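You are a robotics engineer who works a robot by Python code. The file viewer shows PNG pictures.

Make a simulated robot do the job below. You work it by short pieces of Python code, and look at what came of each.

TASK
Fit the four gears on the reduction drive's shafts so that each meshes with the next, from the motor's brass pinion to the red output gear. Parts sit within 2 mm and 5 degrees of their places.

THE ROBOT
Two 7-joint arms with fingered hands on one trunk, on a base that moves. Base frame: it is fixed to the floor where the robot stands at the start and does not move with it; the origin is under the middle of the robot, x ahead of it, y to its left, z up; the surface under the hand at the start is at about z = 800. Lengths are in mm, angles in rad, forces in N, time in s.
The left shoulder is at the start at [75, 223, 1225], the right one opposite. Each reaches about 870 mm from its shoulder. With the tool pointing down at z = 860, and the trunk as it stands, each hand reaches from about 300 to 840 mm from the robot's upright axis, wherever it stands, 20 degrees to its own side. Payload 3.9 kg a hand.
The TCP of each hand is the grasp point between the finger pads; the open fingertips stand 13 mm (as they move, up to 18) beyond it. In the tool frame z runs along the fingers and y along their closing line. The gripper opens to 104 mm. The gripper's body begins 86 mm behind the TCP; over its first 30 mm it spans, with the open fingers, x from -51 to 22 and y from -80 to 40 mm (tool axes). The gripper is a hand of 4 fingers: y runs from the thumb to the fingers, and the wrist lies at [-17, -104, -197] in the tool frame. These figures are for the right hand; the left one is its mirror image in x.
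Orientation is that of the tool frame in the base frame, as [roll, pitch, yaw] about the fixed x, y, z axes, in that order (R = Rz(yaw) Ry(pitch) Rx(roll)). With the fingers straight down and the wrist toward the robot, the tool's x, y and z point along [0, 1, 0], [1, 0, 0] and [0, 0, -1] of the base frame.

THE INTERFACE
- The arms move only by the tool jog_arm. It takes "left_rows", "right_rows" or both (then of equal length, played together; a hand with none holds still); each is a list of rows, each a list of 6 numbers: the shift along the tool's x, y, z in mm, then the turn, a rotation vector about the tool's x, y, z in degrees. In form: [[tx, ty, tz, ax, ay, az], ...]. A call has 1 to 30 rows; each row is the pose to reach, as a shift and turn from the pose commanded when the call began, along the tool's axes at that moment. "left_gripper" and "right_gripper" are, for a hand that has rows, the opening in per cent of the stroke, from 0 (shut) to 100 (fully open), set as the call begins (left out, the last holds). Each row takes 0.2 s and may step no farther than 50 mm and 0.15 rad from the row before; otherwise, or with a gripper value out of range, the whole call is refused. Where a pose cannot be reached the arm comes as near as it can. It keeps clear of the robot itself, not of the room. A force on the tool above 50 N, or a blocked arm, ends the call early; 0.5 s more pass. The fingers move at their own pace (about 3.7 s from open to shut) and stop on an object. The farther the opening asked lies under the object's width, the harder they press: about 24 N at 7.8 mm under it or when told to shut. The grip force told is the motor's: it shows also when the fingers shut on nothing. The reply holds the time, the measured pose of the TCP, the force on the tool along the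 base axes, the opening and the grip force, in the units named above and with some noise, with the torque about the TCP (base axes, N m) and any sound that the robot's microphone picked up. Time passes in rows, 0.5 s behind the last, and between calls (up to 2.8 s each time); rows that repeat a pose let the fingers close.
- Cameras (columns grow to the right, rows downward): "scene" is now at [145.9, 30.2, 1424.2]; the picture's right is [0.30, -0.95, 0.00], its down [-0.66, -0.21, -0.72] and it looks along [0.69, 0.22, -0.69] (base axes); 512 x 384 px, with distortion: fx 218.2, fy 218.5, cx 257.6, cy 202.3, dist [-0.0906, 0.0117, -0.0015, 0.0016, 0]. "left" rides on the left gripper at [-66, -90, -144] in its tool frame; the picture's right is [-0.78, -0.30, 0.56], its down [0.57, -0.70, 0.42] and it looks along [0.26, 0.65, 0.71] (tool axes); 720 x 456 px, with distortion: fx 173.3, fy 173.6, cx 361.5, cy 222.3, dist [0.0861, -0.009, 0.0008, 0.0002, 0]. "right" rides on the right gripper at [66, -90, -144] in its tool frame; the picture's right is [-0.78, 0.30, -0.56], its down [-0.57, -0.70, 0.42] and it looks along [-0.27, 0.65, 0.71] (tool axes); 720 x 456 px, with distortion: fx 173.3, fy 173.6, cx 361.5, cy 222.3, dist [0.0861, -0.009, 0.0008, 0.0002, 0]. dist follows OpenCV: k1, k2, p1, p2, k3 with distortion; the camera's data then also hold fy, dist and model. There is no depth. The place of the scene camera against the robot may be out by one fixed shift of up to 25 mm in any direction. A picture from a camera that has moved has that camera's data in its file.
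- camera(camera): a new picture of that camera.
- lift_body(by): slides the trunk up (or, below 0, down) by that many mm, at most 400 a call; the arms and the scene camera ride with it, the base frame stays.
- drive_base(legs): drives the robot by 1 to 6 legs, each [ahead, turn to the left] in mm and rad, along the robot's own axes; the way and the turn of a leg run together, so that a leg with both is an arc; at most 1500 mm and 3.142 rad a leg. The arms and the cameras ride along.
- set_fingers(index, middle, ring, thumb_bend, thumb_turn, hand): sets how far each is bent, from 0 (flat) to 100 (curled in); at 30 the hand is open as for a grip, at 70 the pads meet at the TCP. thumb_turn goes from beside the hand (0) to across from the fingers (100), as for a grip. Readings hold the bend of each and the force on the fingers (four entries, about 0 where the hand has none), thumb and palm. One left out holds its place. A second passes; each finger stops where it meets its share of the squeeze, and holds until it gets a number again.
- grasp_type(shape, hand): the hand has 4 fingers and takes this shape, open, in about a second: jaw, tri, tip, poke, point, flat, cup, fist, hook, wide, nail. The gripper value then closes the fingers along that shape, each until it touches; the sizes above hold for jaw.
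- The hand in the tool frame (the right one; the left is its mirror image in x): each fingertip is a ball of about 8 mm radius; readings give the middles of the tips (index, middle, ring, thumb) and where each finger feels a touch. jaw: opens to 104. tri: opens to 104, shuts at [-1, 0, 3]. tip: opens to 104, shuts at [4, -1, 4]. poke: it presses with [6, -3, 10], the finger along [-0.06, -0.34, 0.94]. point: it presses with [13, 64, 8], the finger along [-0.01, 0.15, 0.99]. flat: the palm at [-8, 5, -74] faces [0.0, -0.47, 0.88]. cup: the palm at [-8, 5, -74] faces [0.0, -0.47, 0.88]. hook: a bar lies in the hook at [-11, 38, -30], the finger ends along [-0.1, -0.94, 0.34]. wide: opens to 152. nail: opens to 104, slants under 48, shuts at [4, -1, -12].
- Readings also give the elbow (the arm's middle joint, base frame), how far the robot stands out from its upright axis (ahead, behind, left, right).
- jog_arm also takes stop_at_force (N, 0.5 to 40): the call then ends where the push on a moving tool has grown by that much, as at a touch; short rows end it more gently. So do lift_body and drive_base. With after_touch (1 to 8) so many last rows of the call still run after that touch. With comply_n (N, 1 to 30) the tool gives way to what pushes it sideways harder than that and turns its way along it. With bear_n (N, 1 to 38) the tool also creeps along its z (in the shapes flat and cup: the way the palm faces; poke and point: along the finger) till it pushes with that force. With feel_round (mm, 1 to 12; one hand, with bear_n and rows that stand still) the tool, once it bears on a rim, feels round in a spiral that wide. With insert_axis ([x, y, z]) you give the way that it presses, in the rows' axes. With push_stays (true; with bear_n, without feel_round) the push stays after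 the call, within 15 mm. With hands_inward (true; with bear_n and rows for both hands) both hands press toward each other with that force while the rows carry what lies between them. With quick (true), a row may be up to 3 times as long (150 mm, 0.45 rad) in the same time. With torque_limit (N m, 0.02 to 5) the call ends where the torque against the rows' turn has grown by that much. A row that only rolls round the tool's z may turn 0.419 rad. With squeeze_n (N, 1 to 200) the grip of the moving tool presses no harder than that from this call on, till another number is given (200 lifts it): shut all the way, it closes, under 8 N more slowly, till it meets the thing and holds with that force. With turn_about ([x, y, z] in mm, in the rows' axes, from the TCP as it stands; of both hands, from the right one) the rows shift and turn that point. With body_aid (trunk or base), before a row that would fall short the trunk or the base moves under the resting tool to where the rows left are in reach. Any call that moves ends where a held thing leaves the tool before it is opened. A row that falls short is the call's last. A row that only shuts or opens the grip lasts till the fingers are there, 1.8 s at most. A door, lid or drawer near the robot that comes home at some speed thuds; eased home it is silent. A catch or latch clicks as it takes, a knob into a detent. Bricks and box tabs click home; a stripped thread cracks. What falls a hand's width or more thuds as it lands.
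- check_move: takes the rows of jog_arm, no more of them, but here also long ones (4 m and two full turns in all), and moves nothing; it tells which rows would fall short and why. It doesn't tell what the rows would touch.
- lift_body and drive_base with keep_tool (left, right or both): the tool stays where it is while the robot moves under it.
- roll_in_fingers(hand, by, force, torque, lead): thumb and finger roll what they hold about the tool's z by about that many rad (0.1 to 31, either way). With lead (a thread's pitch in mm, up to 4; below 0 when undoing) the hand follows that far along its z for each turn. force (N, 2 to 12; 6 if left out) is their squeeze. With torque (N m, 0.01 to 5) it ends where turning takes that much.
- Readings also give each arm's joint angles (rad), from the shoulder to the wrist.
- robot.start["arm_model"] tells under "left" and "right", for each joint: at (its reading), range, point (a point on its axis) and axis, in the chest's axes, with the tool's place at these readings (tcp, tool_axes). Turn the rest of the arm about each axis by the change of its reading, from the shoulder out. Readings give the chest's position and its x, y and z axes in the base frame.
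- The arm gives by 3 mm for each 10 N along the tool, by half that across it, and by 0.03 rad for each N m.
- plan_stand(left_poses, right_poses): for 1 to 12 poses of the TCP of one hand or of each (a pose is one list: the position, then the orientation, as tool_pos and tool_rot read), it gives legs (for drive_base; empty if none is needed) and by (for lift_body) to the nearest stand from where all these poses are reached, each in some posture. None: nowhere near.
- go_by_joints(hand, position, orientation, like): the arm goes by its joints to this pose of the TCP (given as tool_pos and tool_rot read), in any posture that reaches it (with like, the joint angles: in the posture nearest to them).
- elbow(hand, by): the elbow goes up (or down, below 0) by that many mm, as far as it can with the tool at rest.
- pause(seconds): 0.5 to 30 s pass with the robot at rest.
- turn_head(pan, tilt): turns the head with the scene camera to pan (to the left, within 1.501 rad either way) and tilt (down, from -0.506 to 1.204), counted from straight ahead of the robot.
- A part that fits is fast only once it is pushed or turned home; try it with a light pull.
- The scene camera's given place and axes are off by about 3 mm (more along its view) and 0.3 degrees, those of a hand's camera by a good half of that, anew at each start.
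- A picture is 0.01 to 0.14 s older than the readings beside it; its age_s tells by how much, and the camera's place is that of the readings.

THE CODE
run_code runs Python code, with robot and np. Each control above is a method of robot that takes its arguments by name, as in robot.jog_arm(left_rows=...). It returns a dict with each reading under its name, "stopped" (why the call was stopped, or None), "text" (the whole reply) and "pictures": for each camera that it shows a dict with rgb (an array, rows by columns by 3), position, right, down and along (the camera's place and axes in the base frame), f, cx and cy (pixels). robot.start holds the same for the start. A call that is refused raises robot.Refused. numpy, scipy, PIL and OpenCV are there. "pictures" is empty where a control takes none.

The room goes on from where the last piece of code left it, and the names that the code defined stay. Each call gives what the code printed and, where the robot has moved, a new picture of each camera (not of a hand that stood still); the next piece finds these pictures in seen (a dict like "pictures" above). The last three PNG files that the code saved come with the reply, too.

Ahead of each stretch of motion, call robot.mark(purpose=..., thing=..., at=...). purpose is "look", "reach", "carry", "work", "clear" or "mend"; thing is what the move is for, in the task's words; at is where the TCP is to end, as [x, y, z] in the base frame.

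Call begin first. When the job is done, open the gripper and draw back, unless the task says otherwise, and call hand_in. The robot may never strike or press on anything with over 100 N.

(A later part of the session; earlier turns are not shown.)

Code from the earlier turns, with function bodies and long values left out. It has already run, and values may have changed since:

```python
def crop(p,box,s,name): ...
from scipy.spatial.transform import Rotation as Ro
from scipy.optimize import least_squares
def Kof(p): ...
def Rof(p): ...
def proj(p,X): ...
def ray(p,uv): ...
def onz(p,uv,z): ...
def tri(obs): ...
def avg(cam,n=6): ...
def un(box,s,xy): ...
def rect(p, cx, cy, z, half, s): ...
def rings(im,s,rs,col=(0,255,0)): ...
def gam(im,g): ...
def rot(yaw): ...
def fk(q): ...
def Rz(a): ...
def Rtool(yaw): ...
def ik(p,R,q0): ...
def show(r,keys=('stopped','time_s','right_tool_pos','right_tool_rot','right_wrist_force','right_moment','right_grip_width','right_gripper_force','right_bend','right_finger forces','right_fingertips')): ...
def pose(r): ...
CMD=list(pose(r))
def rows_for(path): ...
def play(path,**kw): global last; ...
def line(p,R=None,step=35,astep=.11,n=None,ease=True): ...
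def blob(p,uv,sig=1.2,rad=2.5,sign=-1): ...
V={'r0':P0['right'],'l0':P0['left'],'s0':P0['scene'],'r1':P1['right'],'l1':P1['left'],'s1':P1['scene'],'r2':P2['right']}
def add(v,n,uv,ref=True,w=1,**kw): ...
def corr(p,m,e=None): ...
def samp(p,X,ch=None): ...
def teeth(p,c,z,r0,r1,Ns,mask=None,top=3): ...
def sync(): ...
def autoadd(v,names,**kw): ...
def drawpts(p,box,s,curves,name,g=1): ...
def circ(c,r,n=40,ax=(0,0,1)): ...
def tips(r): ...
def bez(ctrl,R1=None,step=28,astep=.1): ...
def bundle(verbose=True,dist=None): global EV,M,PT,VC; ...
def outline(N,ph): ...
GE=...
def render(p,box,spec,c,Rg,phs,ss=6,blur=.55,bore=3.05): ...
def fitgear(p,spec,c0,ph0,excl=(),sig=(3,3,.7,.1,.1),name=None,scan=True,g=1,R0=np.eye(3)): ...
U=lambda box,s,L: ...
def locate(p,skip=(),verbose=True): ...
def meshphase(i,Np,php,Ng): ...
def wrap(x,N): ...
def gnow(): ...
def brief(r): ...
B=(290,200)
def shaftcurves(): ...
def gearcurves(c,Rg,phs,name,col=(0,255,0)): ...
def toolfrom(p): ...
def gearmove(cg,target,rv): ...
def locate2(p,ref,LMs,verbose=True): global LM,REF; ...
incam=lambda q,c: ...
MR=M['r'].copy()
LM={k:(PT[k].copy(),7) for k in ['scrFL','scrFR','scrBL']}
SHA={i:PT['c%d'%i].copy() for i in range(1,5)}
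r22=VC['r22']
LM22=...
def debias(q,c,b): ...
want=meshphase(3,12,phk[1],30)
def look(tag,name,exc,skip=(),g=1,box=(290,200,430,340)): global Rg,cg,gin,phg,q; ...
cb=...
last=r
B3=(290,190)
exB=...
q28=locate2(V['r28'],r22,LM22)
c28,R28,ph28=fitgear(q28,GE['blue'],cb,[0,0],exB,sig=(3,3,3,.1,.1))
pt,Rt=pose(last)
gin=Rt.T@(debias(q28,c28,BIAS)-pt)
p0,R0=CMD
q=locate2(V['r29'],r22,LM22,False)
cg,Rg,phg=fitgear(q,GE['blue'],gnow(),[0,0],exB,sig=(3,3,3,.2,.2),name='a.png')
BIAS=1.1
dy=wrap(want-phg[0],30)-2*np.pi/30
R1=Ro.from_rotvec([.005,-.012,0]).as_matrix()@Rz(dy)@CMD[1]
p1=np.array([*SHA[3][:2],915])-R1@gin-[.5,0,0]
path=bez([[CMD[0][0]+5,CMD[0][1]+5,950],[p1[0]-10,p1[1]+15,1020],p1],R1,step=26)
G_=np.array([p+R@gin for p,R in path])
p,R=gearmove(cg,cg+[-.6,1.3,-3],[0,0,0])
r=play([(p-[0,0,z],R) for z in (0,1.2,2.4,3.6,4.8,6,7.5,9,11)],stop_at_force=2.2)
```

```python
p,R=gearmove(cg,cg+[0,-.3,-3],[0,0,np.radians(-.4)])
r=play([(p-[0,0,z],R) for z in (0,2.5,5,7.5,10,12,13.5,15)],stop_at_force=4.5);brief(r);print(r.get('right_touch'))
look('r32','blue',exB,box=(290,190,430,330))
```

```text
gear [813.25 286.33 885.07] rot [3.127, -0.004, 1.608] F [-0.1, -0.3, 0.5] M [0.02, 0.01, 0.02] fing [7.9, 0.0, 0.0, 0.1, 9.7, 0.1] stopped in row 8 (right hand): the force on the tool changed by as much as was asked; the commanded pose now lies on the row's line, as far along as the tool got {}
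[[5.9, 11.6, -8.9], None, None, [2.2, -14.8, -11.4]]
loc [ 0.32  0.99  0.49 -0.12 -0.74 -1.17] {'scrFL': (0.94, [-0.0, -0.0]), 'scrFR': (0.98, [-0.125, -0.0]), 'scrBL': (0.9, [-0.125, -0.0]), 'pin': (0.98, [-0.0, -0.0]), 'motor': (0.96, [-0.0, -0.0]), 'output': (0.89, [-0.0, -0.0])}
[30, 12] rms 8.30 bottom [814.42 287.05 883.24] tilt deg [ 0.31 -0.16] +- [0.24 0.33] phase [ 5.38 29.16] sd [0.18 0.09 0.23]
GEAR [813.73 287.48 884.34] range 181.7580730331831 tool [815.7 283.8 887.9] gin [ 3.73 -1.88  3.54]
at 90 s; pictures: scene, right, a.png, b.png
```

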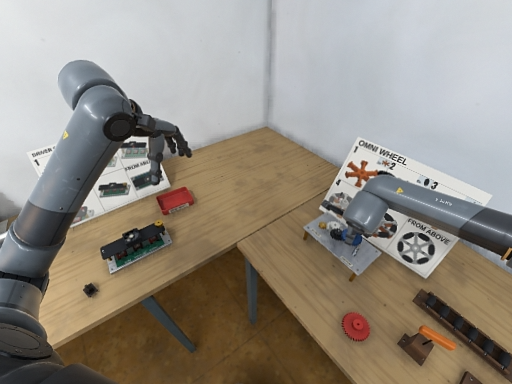

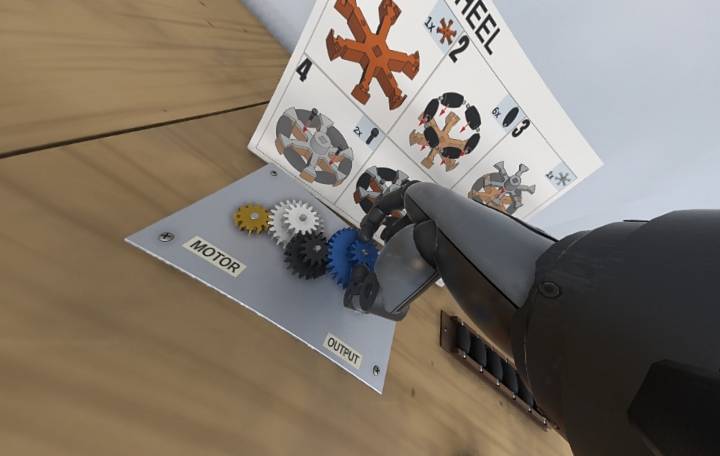

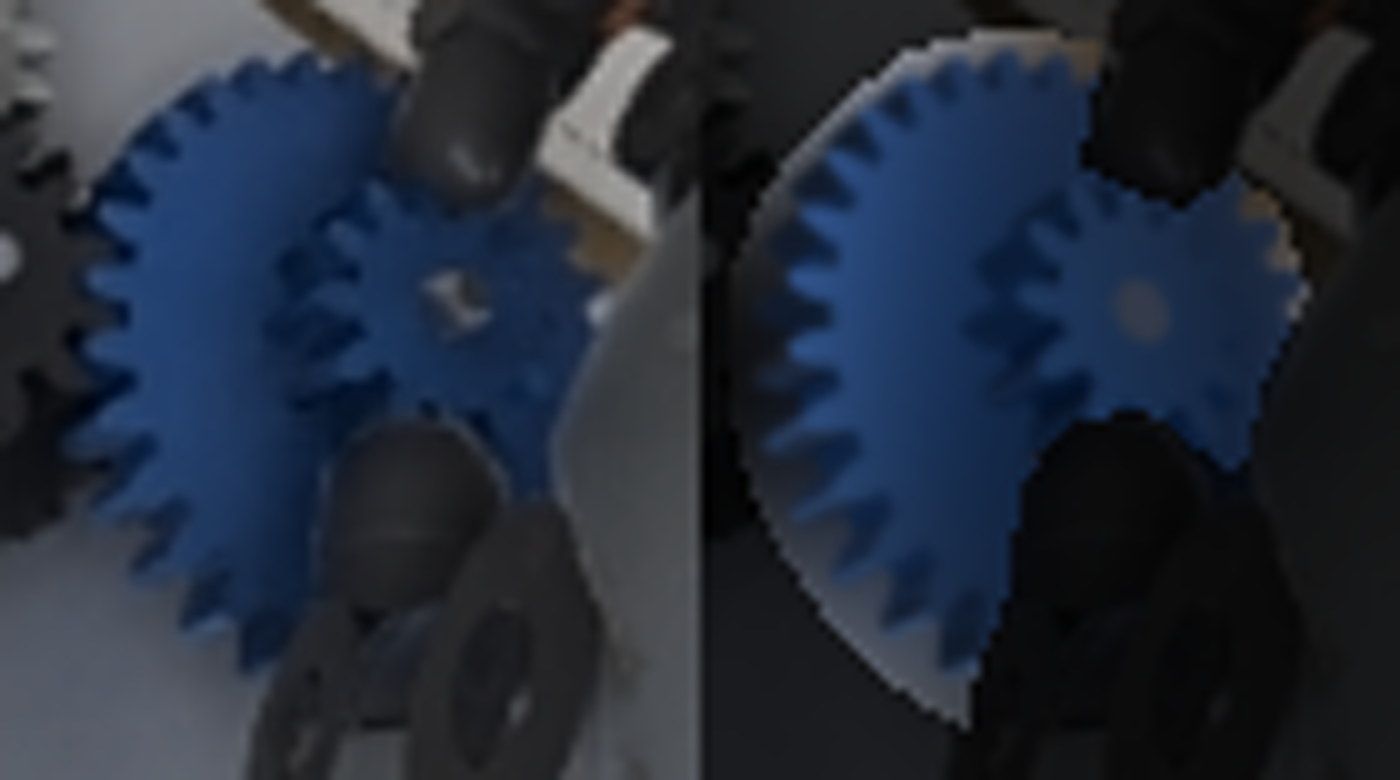

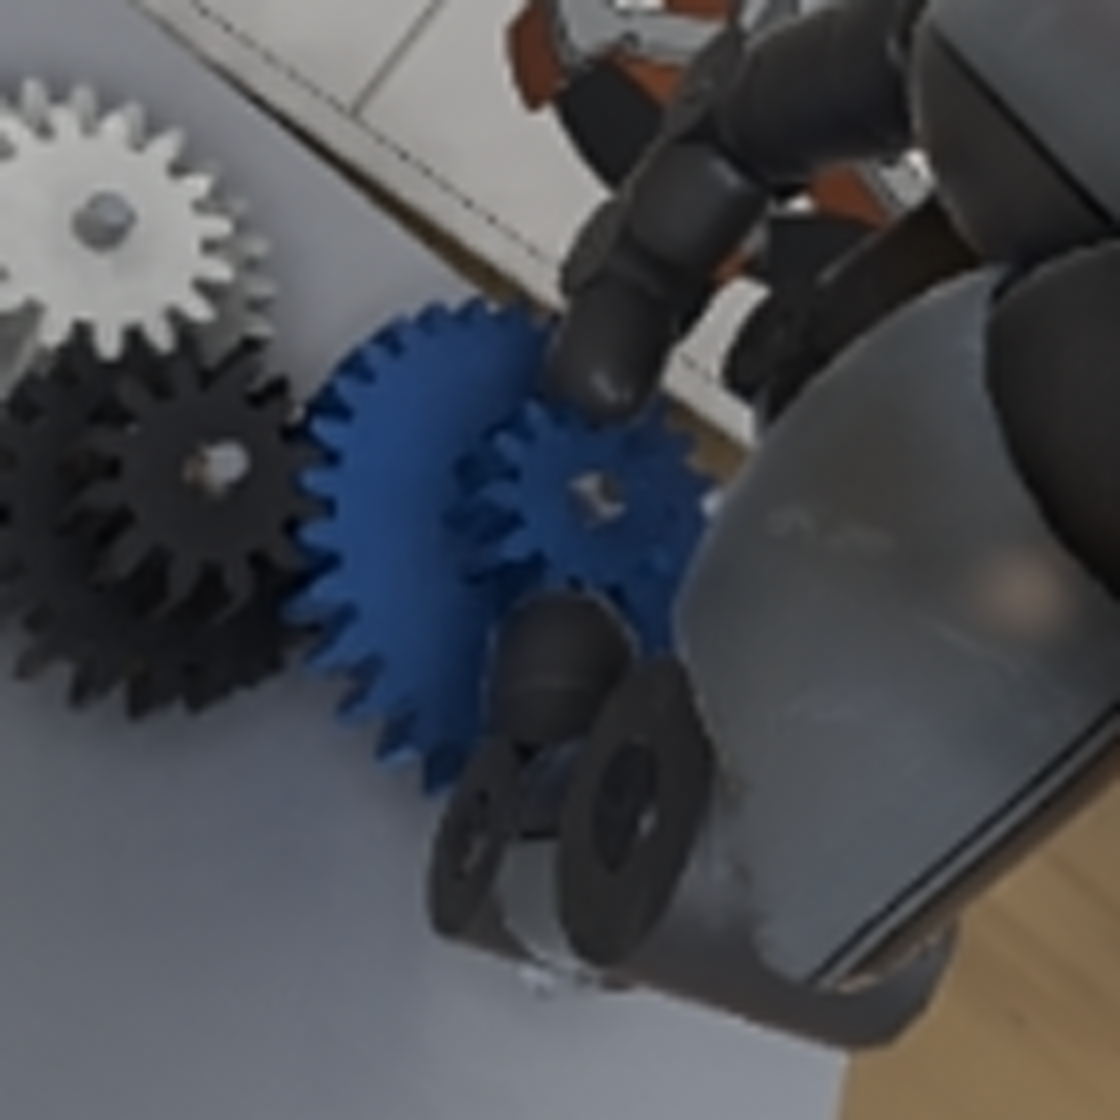

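```python
robot.mark(purpose='clear',thing='blue gear',at=[812,284,947])
p0,R0=CMD
r=play([(p0,R0),(p0+[0,0,.3],R0),(p0+[0,0,.6],R0)],right_gripper=35);show(r,('right_grip_width','right_finger forces','right_wrist_force'))
if max(r['right_finger forces'])<1:
    r=play(line(p0+[-2,0,60],R0,n=5));show(r,('right_tool_pos','right_grip_width','right_finger forces','right_wrist_force'))
    V['r33']=avg('right');q33=locate(V['r33'])
    crop(gam(V['r33']['rgb'],.7),(240,200,380,340),8,'b.png')
    robot.mark(purpose='reach',thing='red gear',at=[641,131,822])
    r=robot.grasp_type(shape='tri',hand='right')
    path=bez([[760,240,965],[641,131.5,960],[641,131.8,846]],Rtool(0),step=34)
    print(np.array([p for p,R in path]))
    r=play(path,right_gripper=36);show(r)
    V['r34']=avg('right')
    crop(V['r34'],(290,200,430,340),8,'a.png')
```

```text
right_grip_width 36.3
right_finger forces [0.0, 0.0, 0.0, 0.0, 0.0, 0.0]
right_wrist_force [0.1, 0.4, 0.3]
right joints allow a turn about the tool's z of [1.745, -1.047]
right_tool_pos [813.9, 285.7, 948.2]
right_grip_width 36.3
right_finger forces [0.1, 0.1, 0.0, 0.0, 0.0, 0.0]
right_wrist_force [0.2, -0.5, 0.6]
right joints allow a turn about the tool's z of [1.92, -1.047]
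loc [ 0.48  2.03  0.92 -0.53 -1.27 -0.15] {'scrFL': (0.98, [-0.0, -0.0]), 'scrFR': (0.97, [-0.0, -0.125]), 'scrBL': (0.97, [-0.125, -0.0]), 'pin': (0.99, [0.125, -0.0]), 'motor': (0.98, [-0.0, -0.0]), 'output': (0.89, [-0.0, -0.0])}
[[805.98 277.43 950.09]
 [792.57 266.14 952.84]
 [774.64 250.73 954.84]
 [753.37 232.17 955.01]
 [730.04 211.58 952.31]
 [706.11 190.28 945.7 ]
 [683.34 169.88 934.12]
 [664.02 152.5  916.95]
 [650.56 140.36 895.44]
 [643.65 134.14 873.68]
 [641.33 132.08 856.23]
 [641.   131.8  846.  ]]
stopped None
time_s 96.9
right_tool_pos [641.0, 133.4, 845.7]
right_tool_rot [3.141, 0.001, 1.57]
right_wrist_force [0.2, -0.5, 0.8]
right_moment [-0.04, 0.0, 0.0]
right_grip_width 35.8
right_gripper_force 0.0
right_bend [55.0, 56.0, 95.0, 57.0, 100.0]
right_finger forces [0.0, 0.0, 0.1, 0.1, 0.0, 0.1]
right_fingertips [[9.1, 27.1, 4.5], [-10.4, 25.5, 4.3], [-29.9, -7.7, -53.5], [0.2, -27.8, 2.4]]
right joints allow a turn about the tool's z of [5.411, -1.571]
at 97 s; pictures: scene, right, b.png, a.png
```

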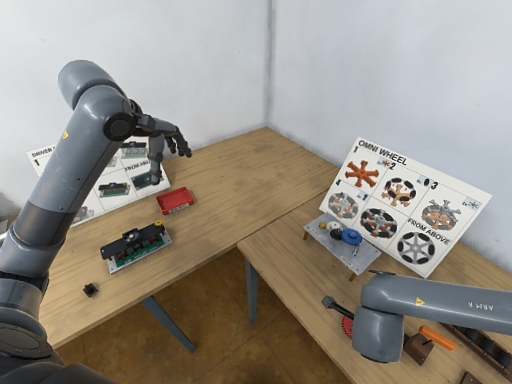

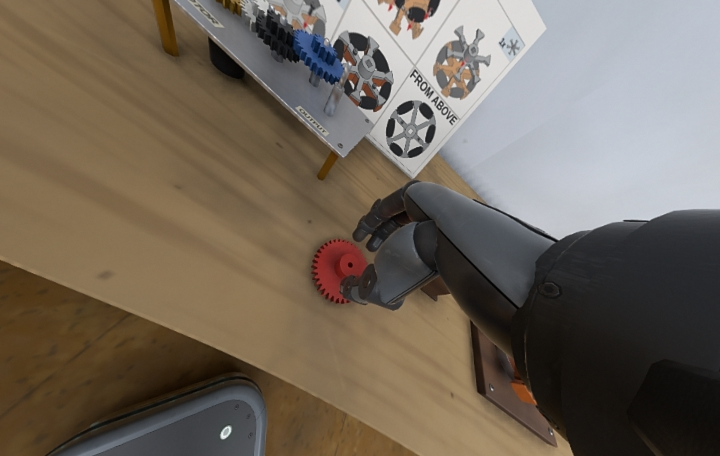

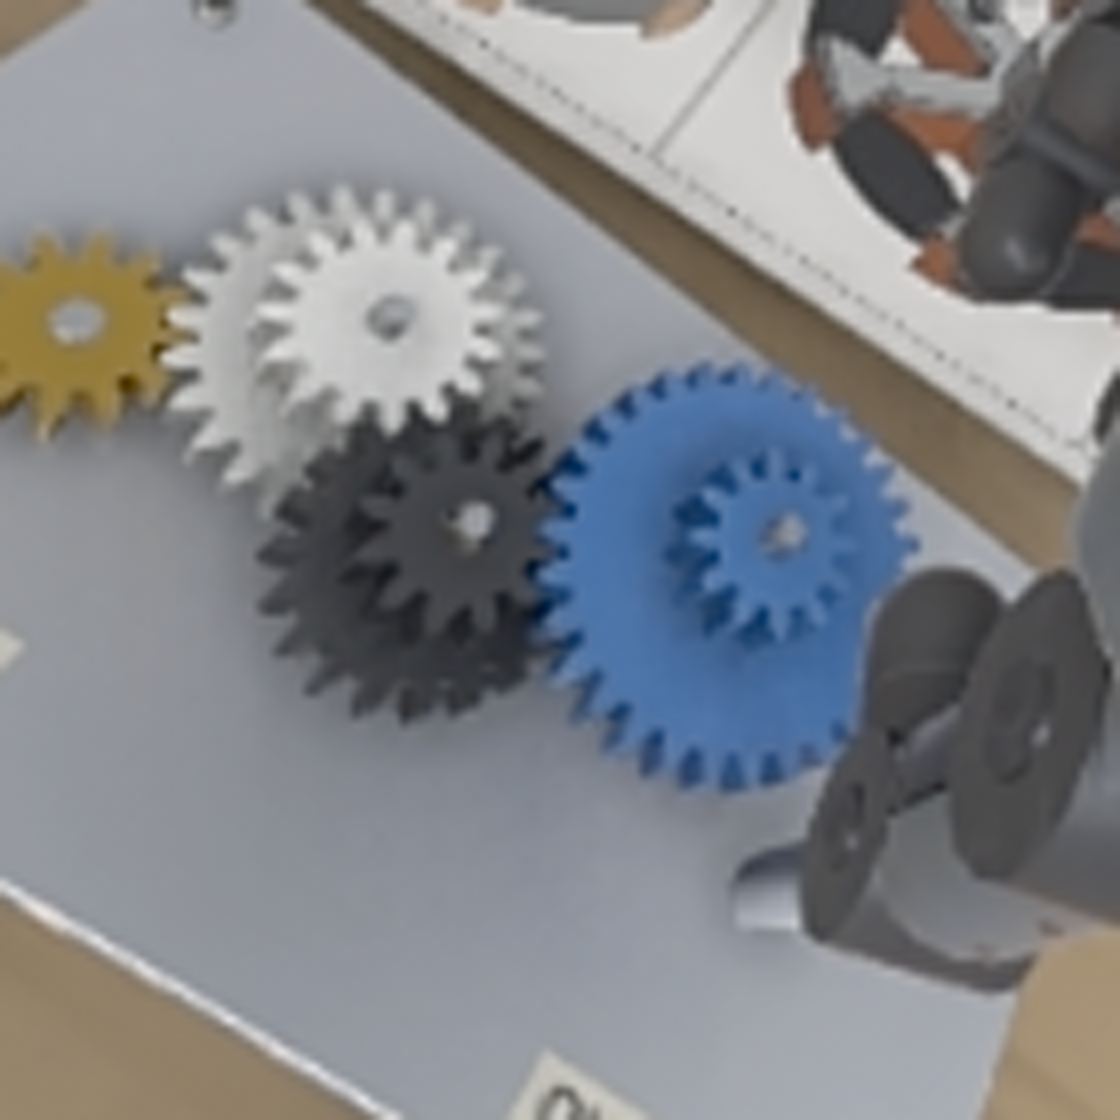

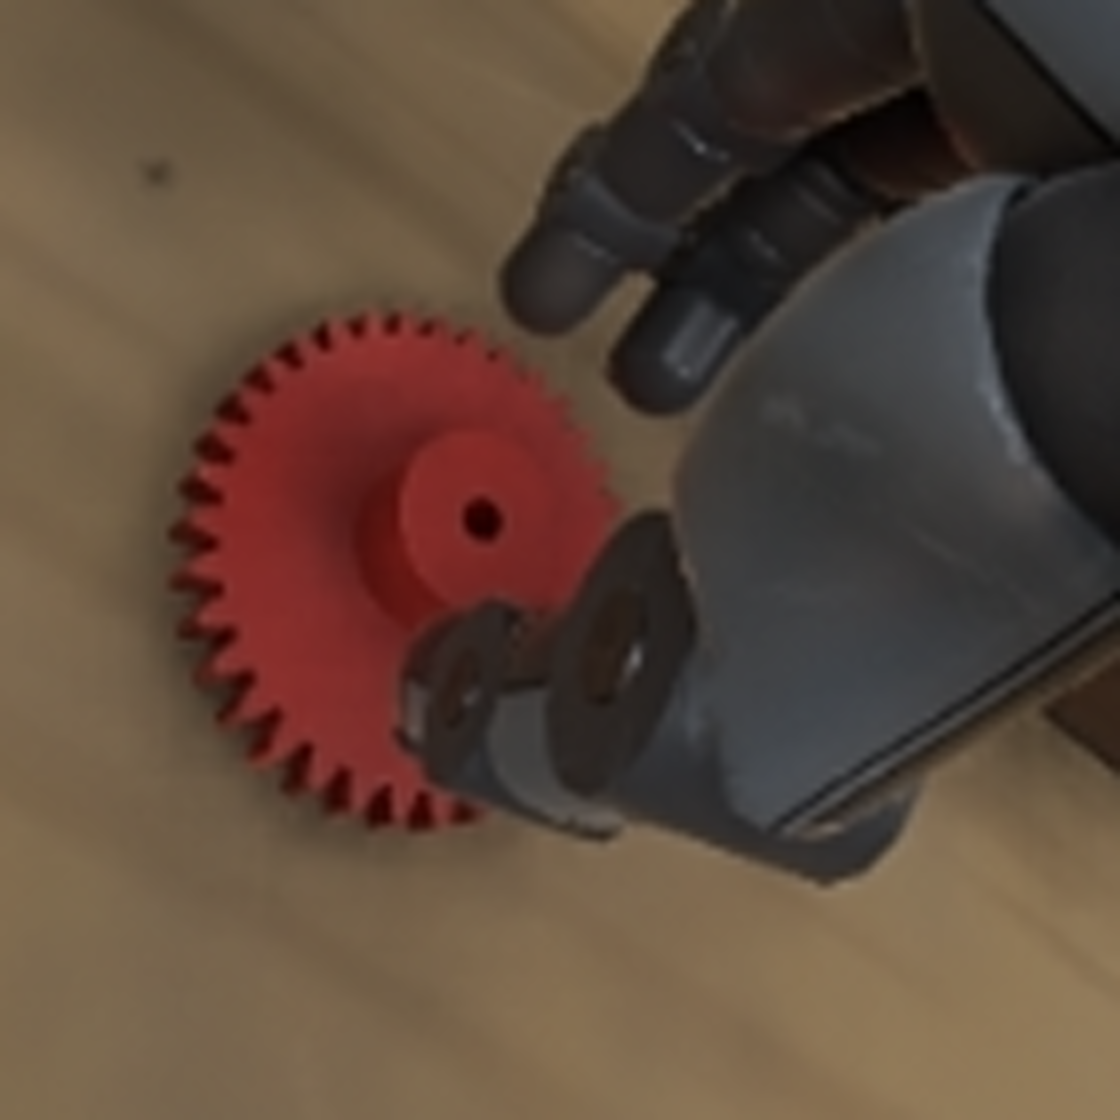

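```python
B4=(240,200)
cbl,_,phbl=fitgear(q33,GE['blue'],SHA[3],[0,0],[U(B4,8,[(800,820),(850,730),(865,600),(920,555),(1100,550),(1100,900)]),U(B4,8,[(400,400),(555,420),(535,520),(530,660),(400,700)]),U(B4,8,[(755,505),(815,505),(815,560),(755,560)])],sig=(3,3,3,.1,.1),name='c.png')
want=meshphase(4,12,phbl[1],35);print('want',np.degrees(want))
q=corr(V['r34'],MR);pt,Rt=pose(last)
ex34=[U(B,8,[(480,825),(420,790),(385,730),(395,650),(440,605),(500,590),(545,620),(600,530),(660,495),(900,500),(900,900)])]
cr,Rr,phr=fitgear(q,GE['red'],[*PT['red'][:2],799.4],[0,0],ex34,sig=(3,3,.05,.01,.01),name='a.png');print(Rt.T@(cr-pt),PT['red'])
d=cr-(pt+Rt@[-1.8,.8,0]);print(d)
p0,R0=CMD
if np.linalg.norm(d[:2])<4:
    r=play(line([p0[0]+.7*d[0],p0[1]+.6*d[1],821.5],R0,n=4),stop_at_force=3);show(r,('stopped','right_tool_pos','right_wrist_force','right_finger forces'))
    if r['right_tool_pos'][2]<822.3:
        p0,R0=CMD
        r=play([(p0,R0)]*7,right_gripper=0,squeeze_n=9);show(r)
V['r35']=avg('right')
crop(V['r35'],(290,200,430,340),8,'b.png')
```

```text
[30, 12] rms 6.64 bottom [814.08 287.4  883.76] tilt deg [-0.23 -0.64] +- [0.21 0.2 ] phase [ 5.6  -0.65] sd [0.1  0.07 0.18]
want 2.4951629100826973
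[35, -13] rms 4.60 bottom [641.8  130.79 799.4 ] tilt deg [0.03 0.12] +- [0.16 0.15] phase [1.05 0.  ] sd [0.06 0.05 0.05]
[-2.56  0.77 46.31] [641.71 129.54 821.32]
[  0.    -0.8  -46.31]
stopped None
right_tool_pos [640.9, 132.6, 823.3]
right_wrist_force [0.7, 0.7, 0.6]
right_finger forces [0.0, 0.0, 0.0, 0.0, 0.0, 0.1]
right joints allow a turn about the tool's z of [5.411, -2.443]
at 98 s; pictures: scene, right, c.png, a.png, b.png
```

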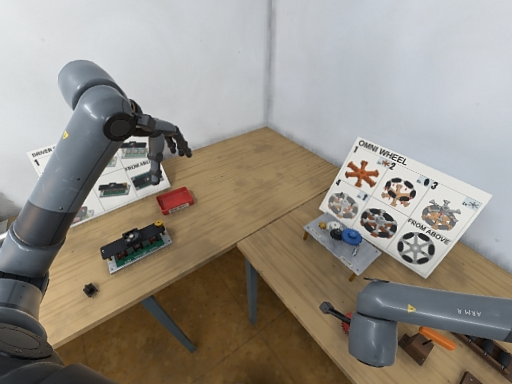

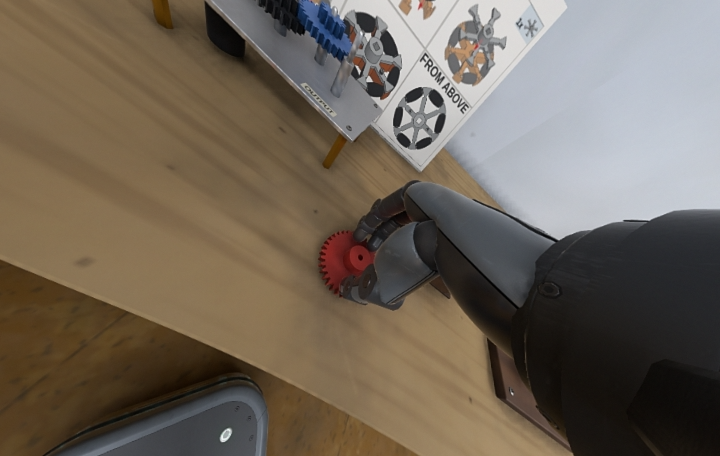

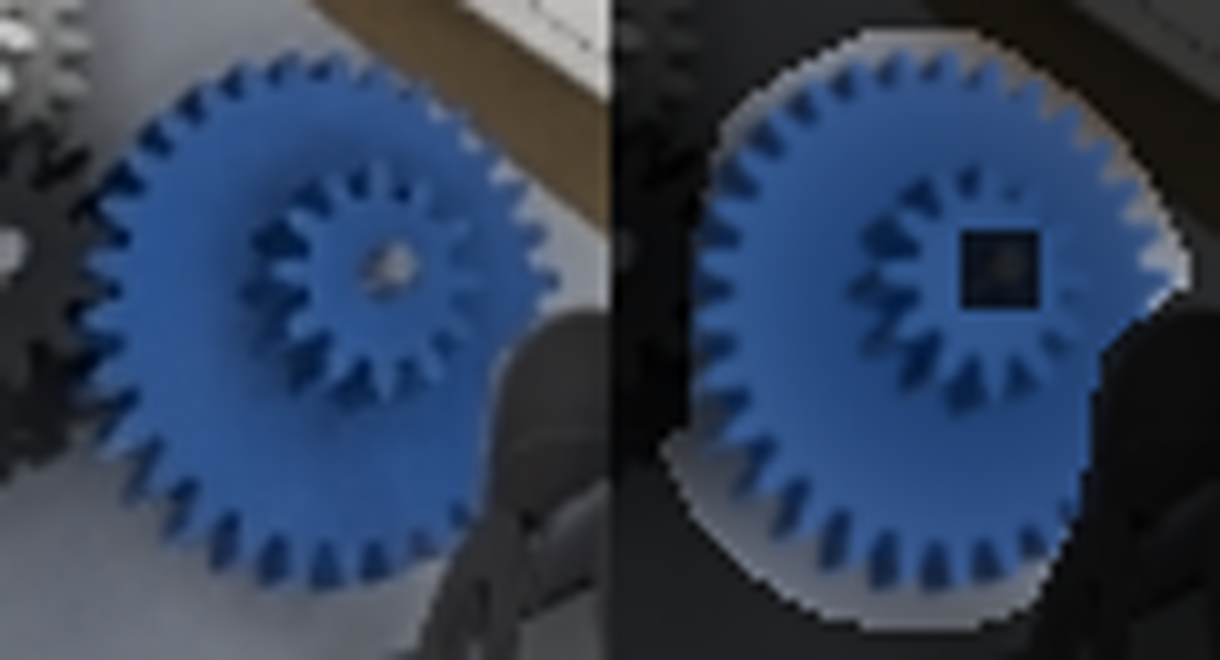

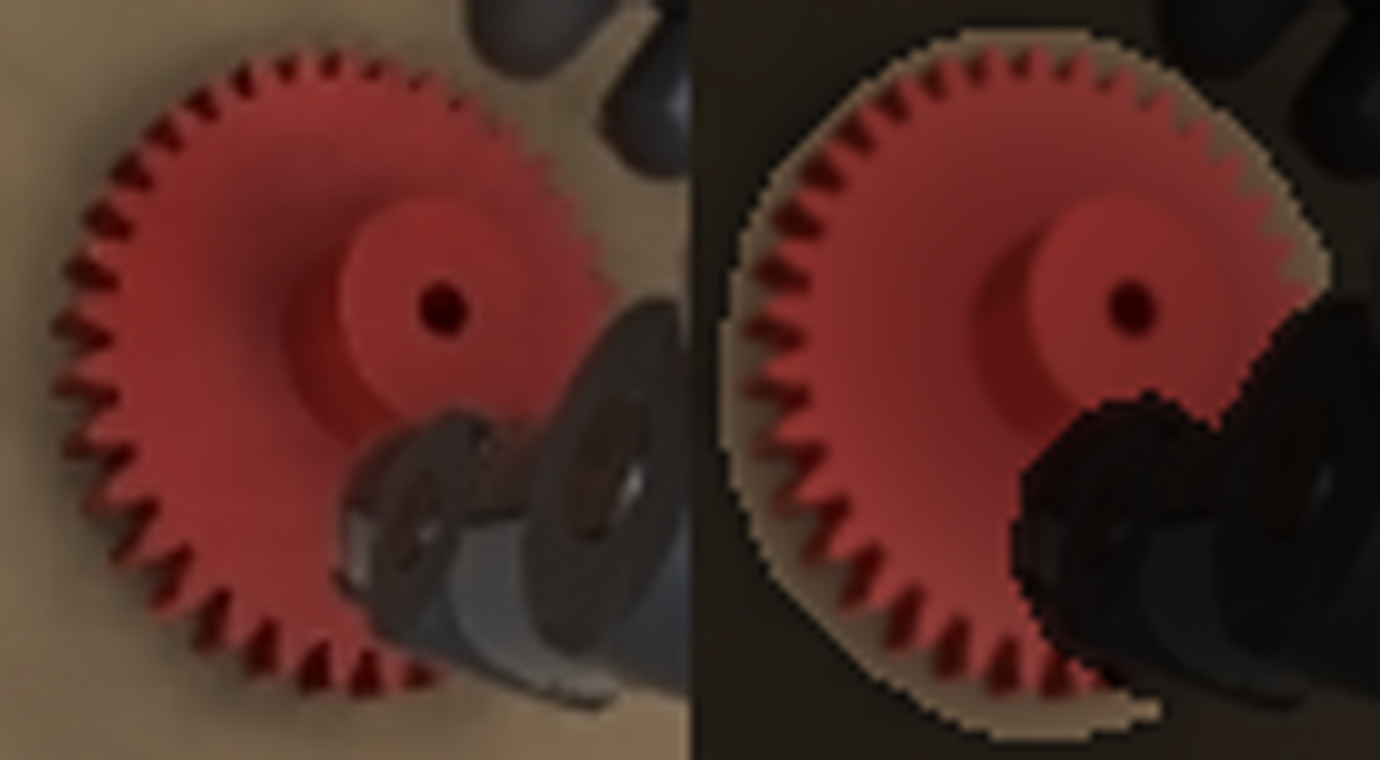

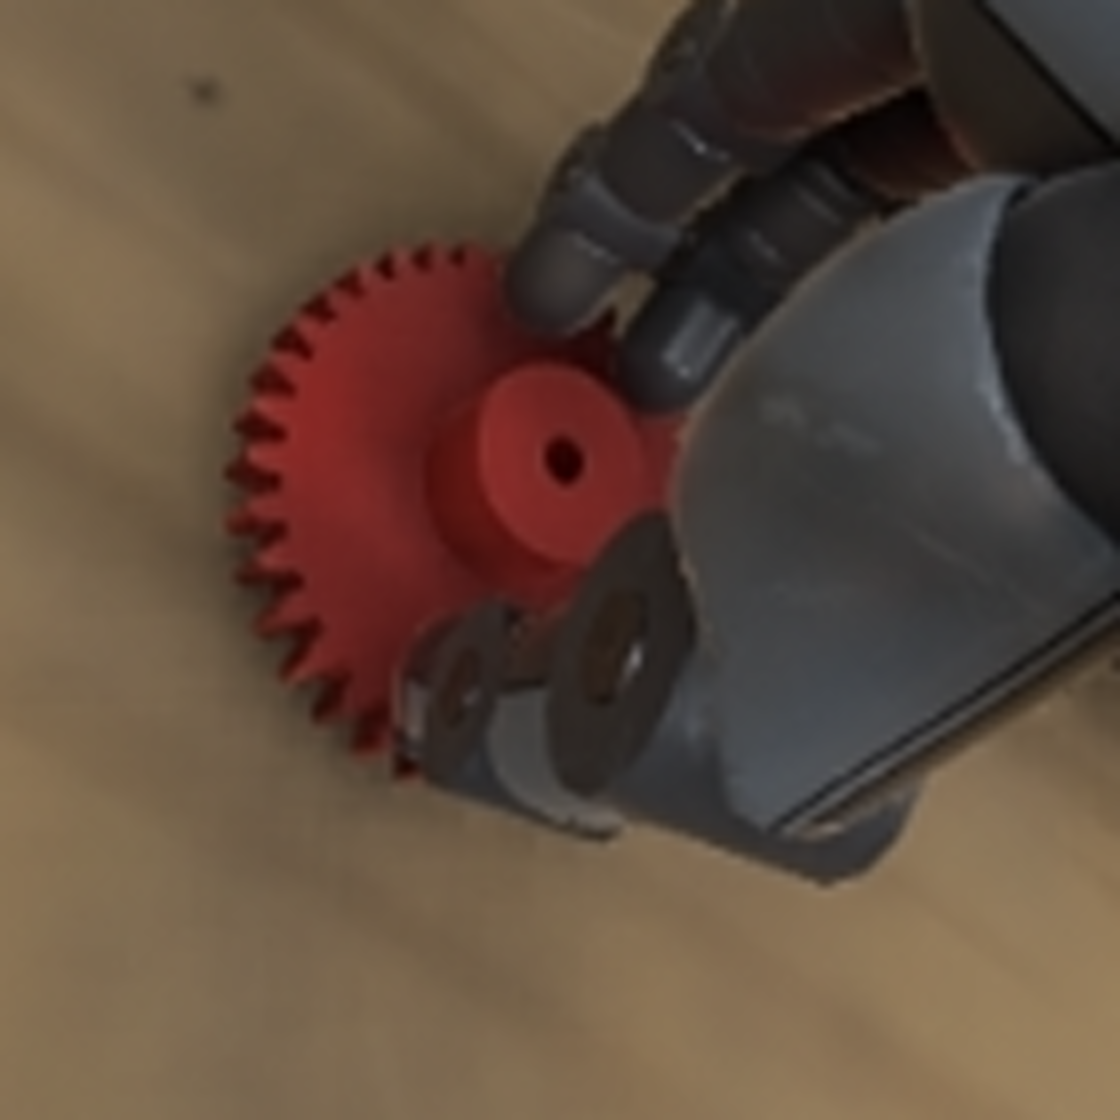

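```python
p0,R0=CMD
r=play([(p0+[0,0,-1.6],R0)]*7,right_gripper=0,squeeze_n=9);show(r)
V['r36']=avg('right')
crop(V['r36'],(290,200,430,340),8,'b.png')
_=drawpts(corr(V['r34'],MR),(240,0,390,170),8,shaftcurves()[9:]+[(np.array([PT['scrFR'],PT['scrBR'],PT['t3']]),(0,0,255))],'a.png',g=.8)
```

```text
stopped None
time_s 100.0
right_tool_pos [640.6, 131.8, 819.8]
right_tool_rot [3.141, 0.001, 1.57]
right_wrist_force [-0.9, 0.3, -0.3]
right_moment [0.01, -0.02, 0.0]
right_grip_width 20.7
right_gripper_force 6.4
right_bend [63.0, 63.0, 100.0, 62.0, 100.0]
right_finger forces [2.8, 2.6, 0.0, 0.0, 5.3, 0.0]
right_fingertips [[8.4, 17.5, 4.5], [-11.6, 17.4, 3.4], [-29.5, -7.0, -61.4], [0.8, -18.1, 2.1]]
left_mean force [0.15, 0.16, 0.11]
right_mean force [-0.27, -0.2, 0.27]
right_touch [[6.2, 12.1, 4.1], [-6.3, 13.4, 2.8], None, [-1.3, -11.1, 2.6]]
right joints allow a turn about the tool's z of [5.411, -2.443]
at 100 s; pictures: scene, right, b.png, a.png
```

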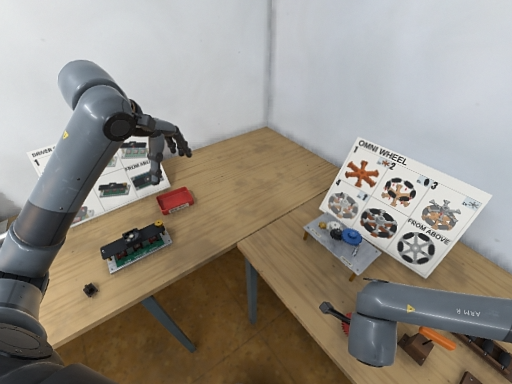

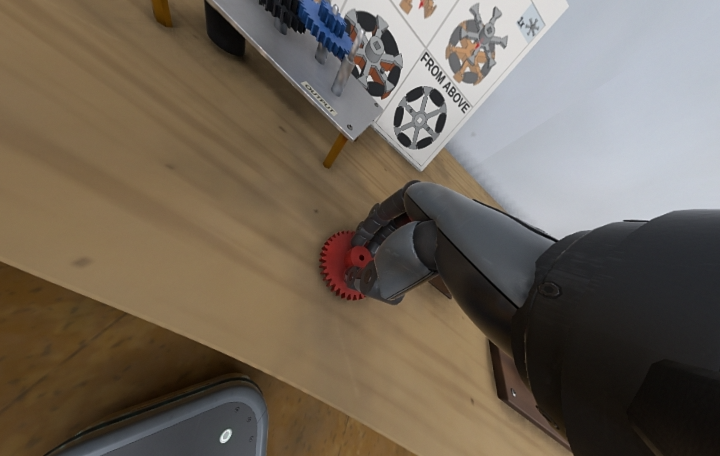

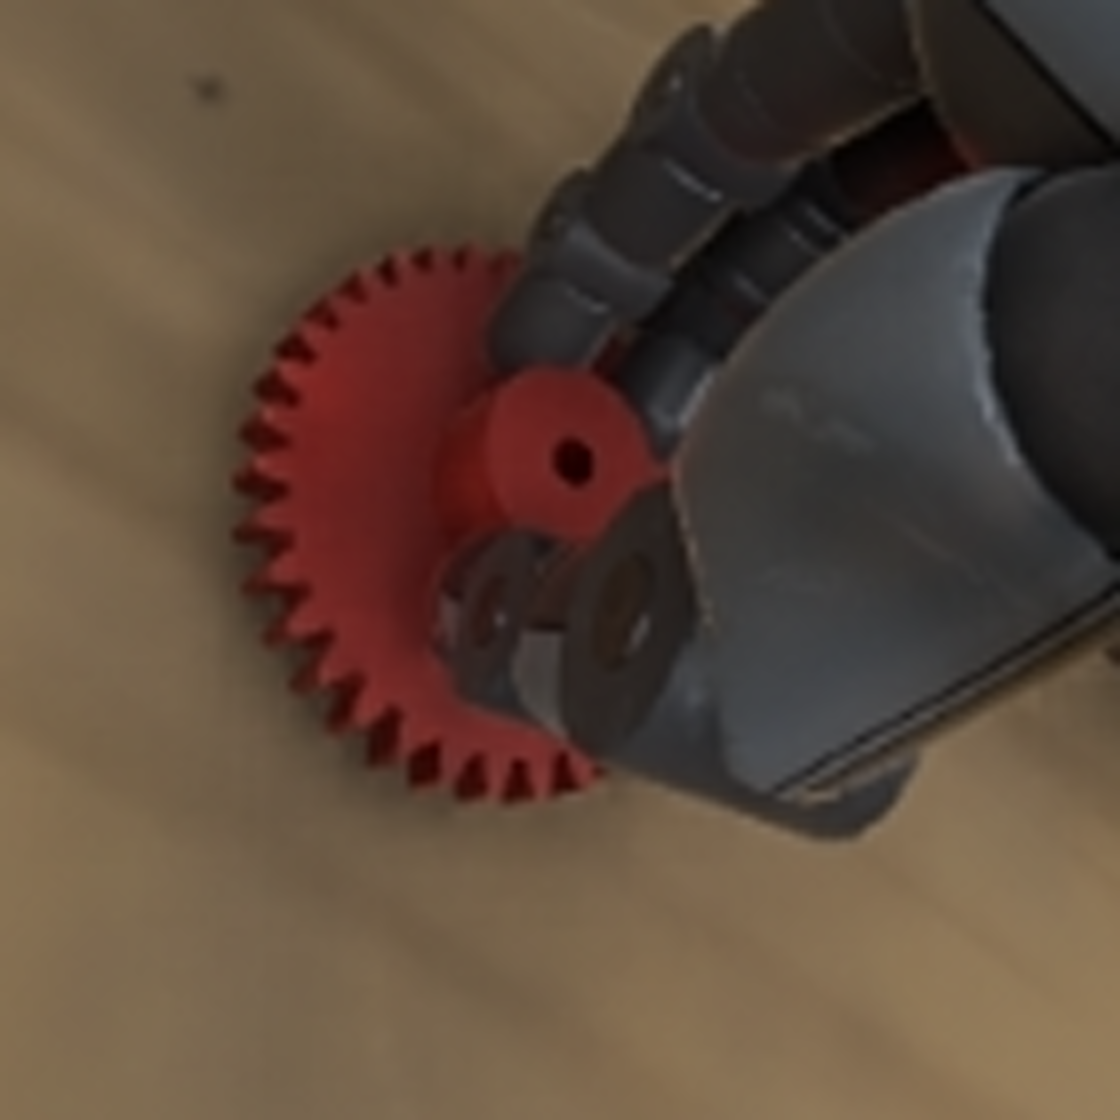

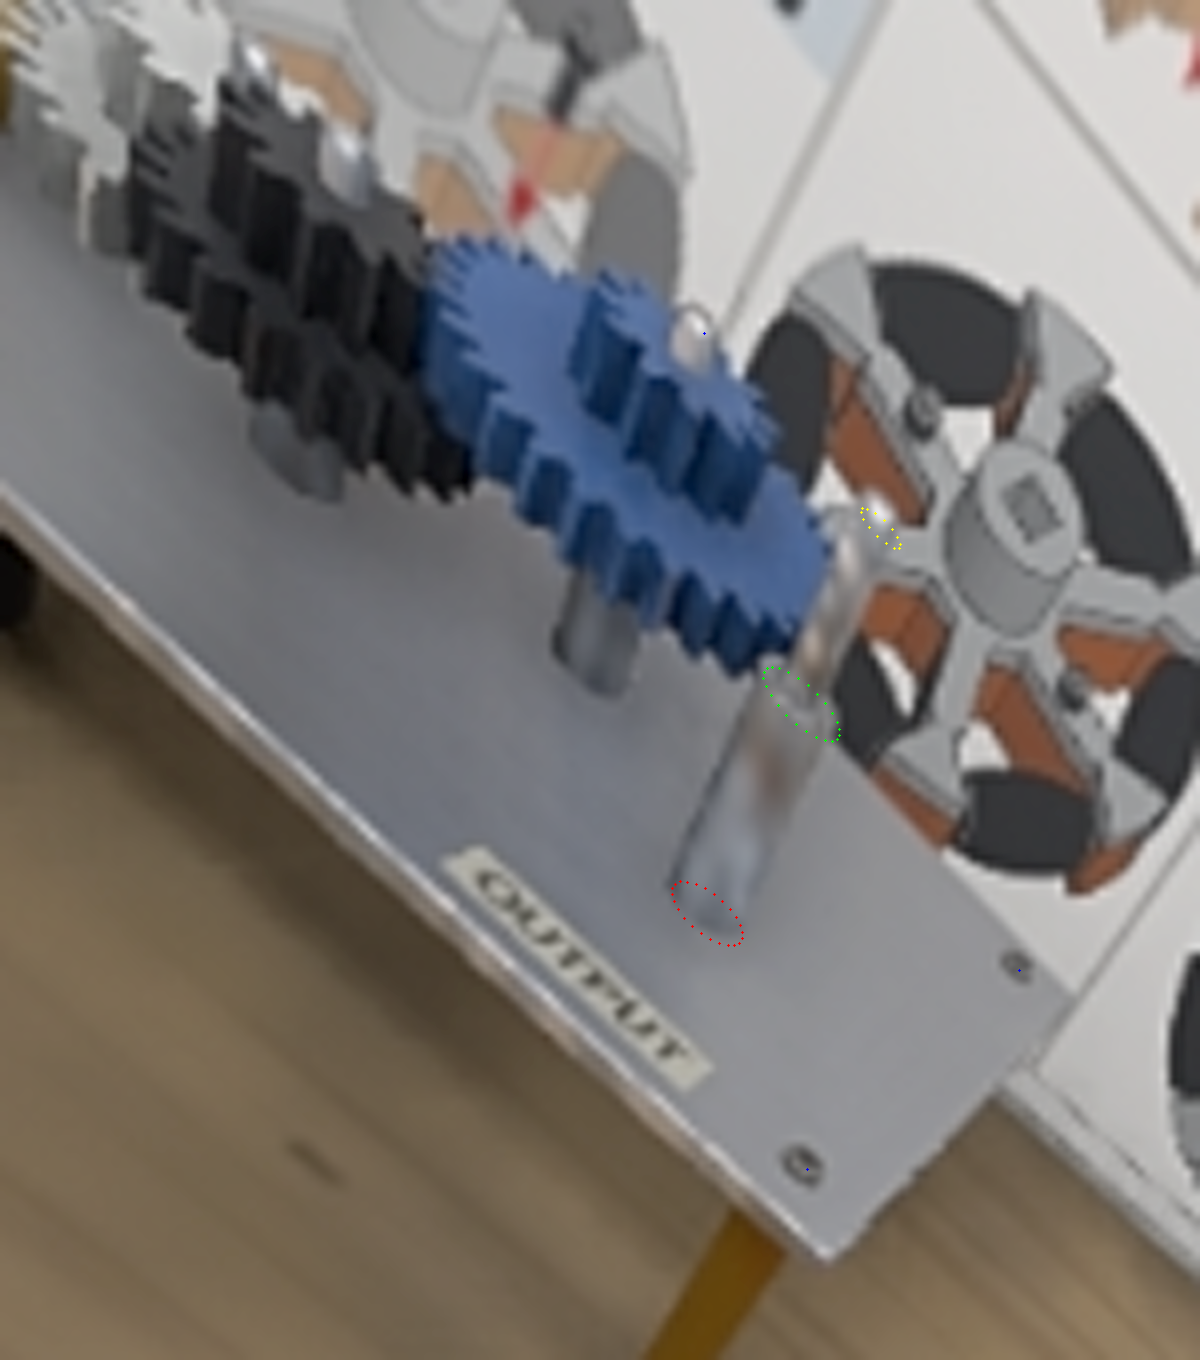

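```python
X=[];uv=[]
for k,xy in {'scrFR':(802,1166),'scrBR':(1016,964),'k1':(315,1160),'c4':(797,700)}.items(): X.append(PT[k]);uv.append(un((240,0),8,xy))
for k,xy in {'k2':(155,173),'red':(483,518)}.items(): X.append(PT[k]);uv.append(blob(V['r34'],un(B,8,xy),sig=1.6,rad=1))
X.append(PT['k4']);uv.append(blob(V['r34'],(106,274),sig=3,rad=3))
s=least_squares(lambda e:np.r_[(proj(corr(V['r34'],MR,e),X)-uv).ravel()/.25,e/np.array([1,1,1,2.5,2.5,2.5])],np.zeros(6),loss='soft_l1');print(s.x,s.fun*.25)
r34=corr(V['r34'],MR,s.x)
LM34={'scrFR':(PT['scrFR'],7),'scrBR':(PT['scrBR'],6),'out':(LM['output'][0],(7,20)),'k2':(PT['k2'],7),'k4':(PT['k4'],7),'k1':(PT['k1'],8)}
q36=locate2(V['r36'],r34,LM34)
exR=[U(B,8,[(610,775),(520,725),(445,700),(425,600),(445,545),(510,520),(555,535),(590,530),(630,490),(665,465),(620,385),(570,360),(490,370),(480,320),(520,260),(520,200),(900,200),(900,900),(620,900)])]
c36,R36,ph36=fitgear(q36,GE['red'],cr,[0,0],exR,sig=(3,3,3,.1,.1))
BIAS=799.35-c36[2];print('bias',BIAS)
pt,Rt=pose(last);gin=Rt.T@(debias(q36,c36,BIAS)-pt);print(gin, np.linalg.norm(incam(q36,debias(q36,c36,BIAS))))
dy=wrap(want-ph36[0],35);print(np.degrees(dy))
robot.mark(purpose='carry',thing='red gear',at=[783,253,915])
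R1=Rz(dy)@CMD[1];p1=np.array([*SHA[4][:2],925.5])-R1@gin-[.8,-.5,0]
p0,R0=CMD;pre=[(p0+[0,0,z],R0) for z in (4,11)]
CMD[0]=pre[-1][0];path=pre+bez([[p0[0],p0[1],950],[p1[0]-10,p1[1]-5,1040],p1],R1,step=27);CMD[0]=p0
G_=np.array([p+R@gin for p,R in path]);print(np.c_[G_,np.linalg.norm(G_[:,:2]-SHA[4][:2],axis=1)])
r=play(path);brief(r);print(r.get('right_touch'))
look('r37','red',exR);print(SHA[4],np.degrees(want))
```

```text
[ 0.36  0.49  0.77 -0.41 -2.12  1.74] [-0.05 -0.34  0.02  0.29 -0.52  0.31  0.07 -0.47  0.13  0.04 -0.11  0.22  0.09 -0.02  0.09  0.12  0.19 -0.04 -0.21  0.17]
loc [-0.13  0.54  1.24 -0.76  0.65  0.18] {'scrFR': (0.98, [0.25, -0.0]), 'scrBR': (0.98, [-0.125, -0.0]), 'out': (0.97, [-0.0, -0.0]), 'k2': (0.87, [-0.25, -0.25]), 'k4': (0.99, [-0.0, -0.0]), 'k1': (0.97, [-0.0, -0.0])}
[35, -13] rms 4.34 bottom [642.13 129.25 799.39] tilt deg [-0.8  -0.29] +- [0.19 0.18] phase [2.28 0.  ] sd [0.07 0.07 0.13]
bias -0.036134086887955164
[-2.55  1.54 20.45] 199.44046503097758
0.21272878685322616
[[642.54 128.77 803.45 186.85]
 [642.54 128.77 810.45 186.85]
 [642.69 128.91 817.5  186.64]
 [643.59 129.72 829.01 185.43]
 [645.99 131.88 844.11 182.21]
 [650.55 135.99 861.72 176.06]
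 [657.69 142.41 880.67 166.47]
 [667.44 151.17 899.77 153.36]
 [679.6  162.06 917.99 137.05]
 [693.76 174.71 934.42 118.07]
 [709.42 188.65 948.21  97.1 ]
 [726.04 203.36 958.47  74.92]
 [742.91 218.18 964.07  52.48]
 [758.88 232.03 963.43  31.36]
 [771.62 242.82 955.49  14.71]
 [778.93 248.71 943.36   5.42]
 [781.98 250.95 932.46   1.82]
 [783.   251.57 925.5    0.94]]
gear [782.13 251.13 926.25] rot [-3.141, 0.001, 1.571] F [-0.2, 0.2, -0.6] M [0.0, 0.04, -0.02] fing [2.7, 2.6, 0.0, 0.0, 5.4, 0.0] None {}
[[6.6, 12.1, 3.9], [-6.7, 13.0, 4.0], None, [-1.1, -12.2, 2.4]]
loc [-0.11  2.08  0.17  0.79 -1.22 -0.49] {'scrFL': (0.96, [-0.0, -0.0]), 'scrFR': (0.95, [-0.0, -0.125]), 'scrBL': (0.94, [-0.125, -0.0]), 'pin': (0.97, [0.125, -0.125]), 'motor': (0.98, [0.125, 0.125]), 'output': (0.76, [-0.0, -0.0])}
[35, -13] rms 6.82 bottom [781.74 251.42 924.  ] tilt deg [-0.67  0.77] +- [0.34 0.33] phase [2.24 0.  ] sd [0.1  0.11 0.2 ]
GEAR [781.76 251.41 923.96] range 199.994615191361 tool [780.6 253.7 946.7] gin [-2.27  1.18 22.74]
[783.8  251.07 894.23] 2.4951629100826973
at 104 s; pictures: scene, right, a.png, b.png
```

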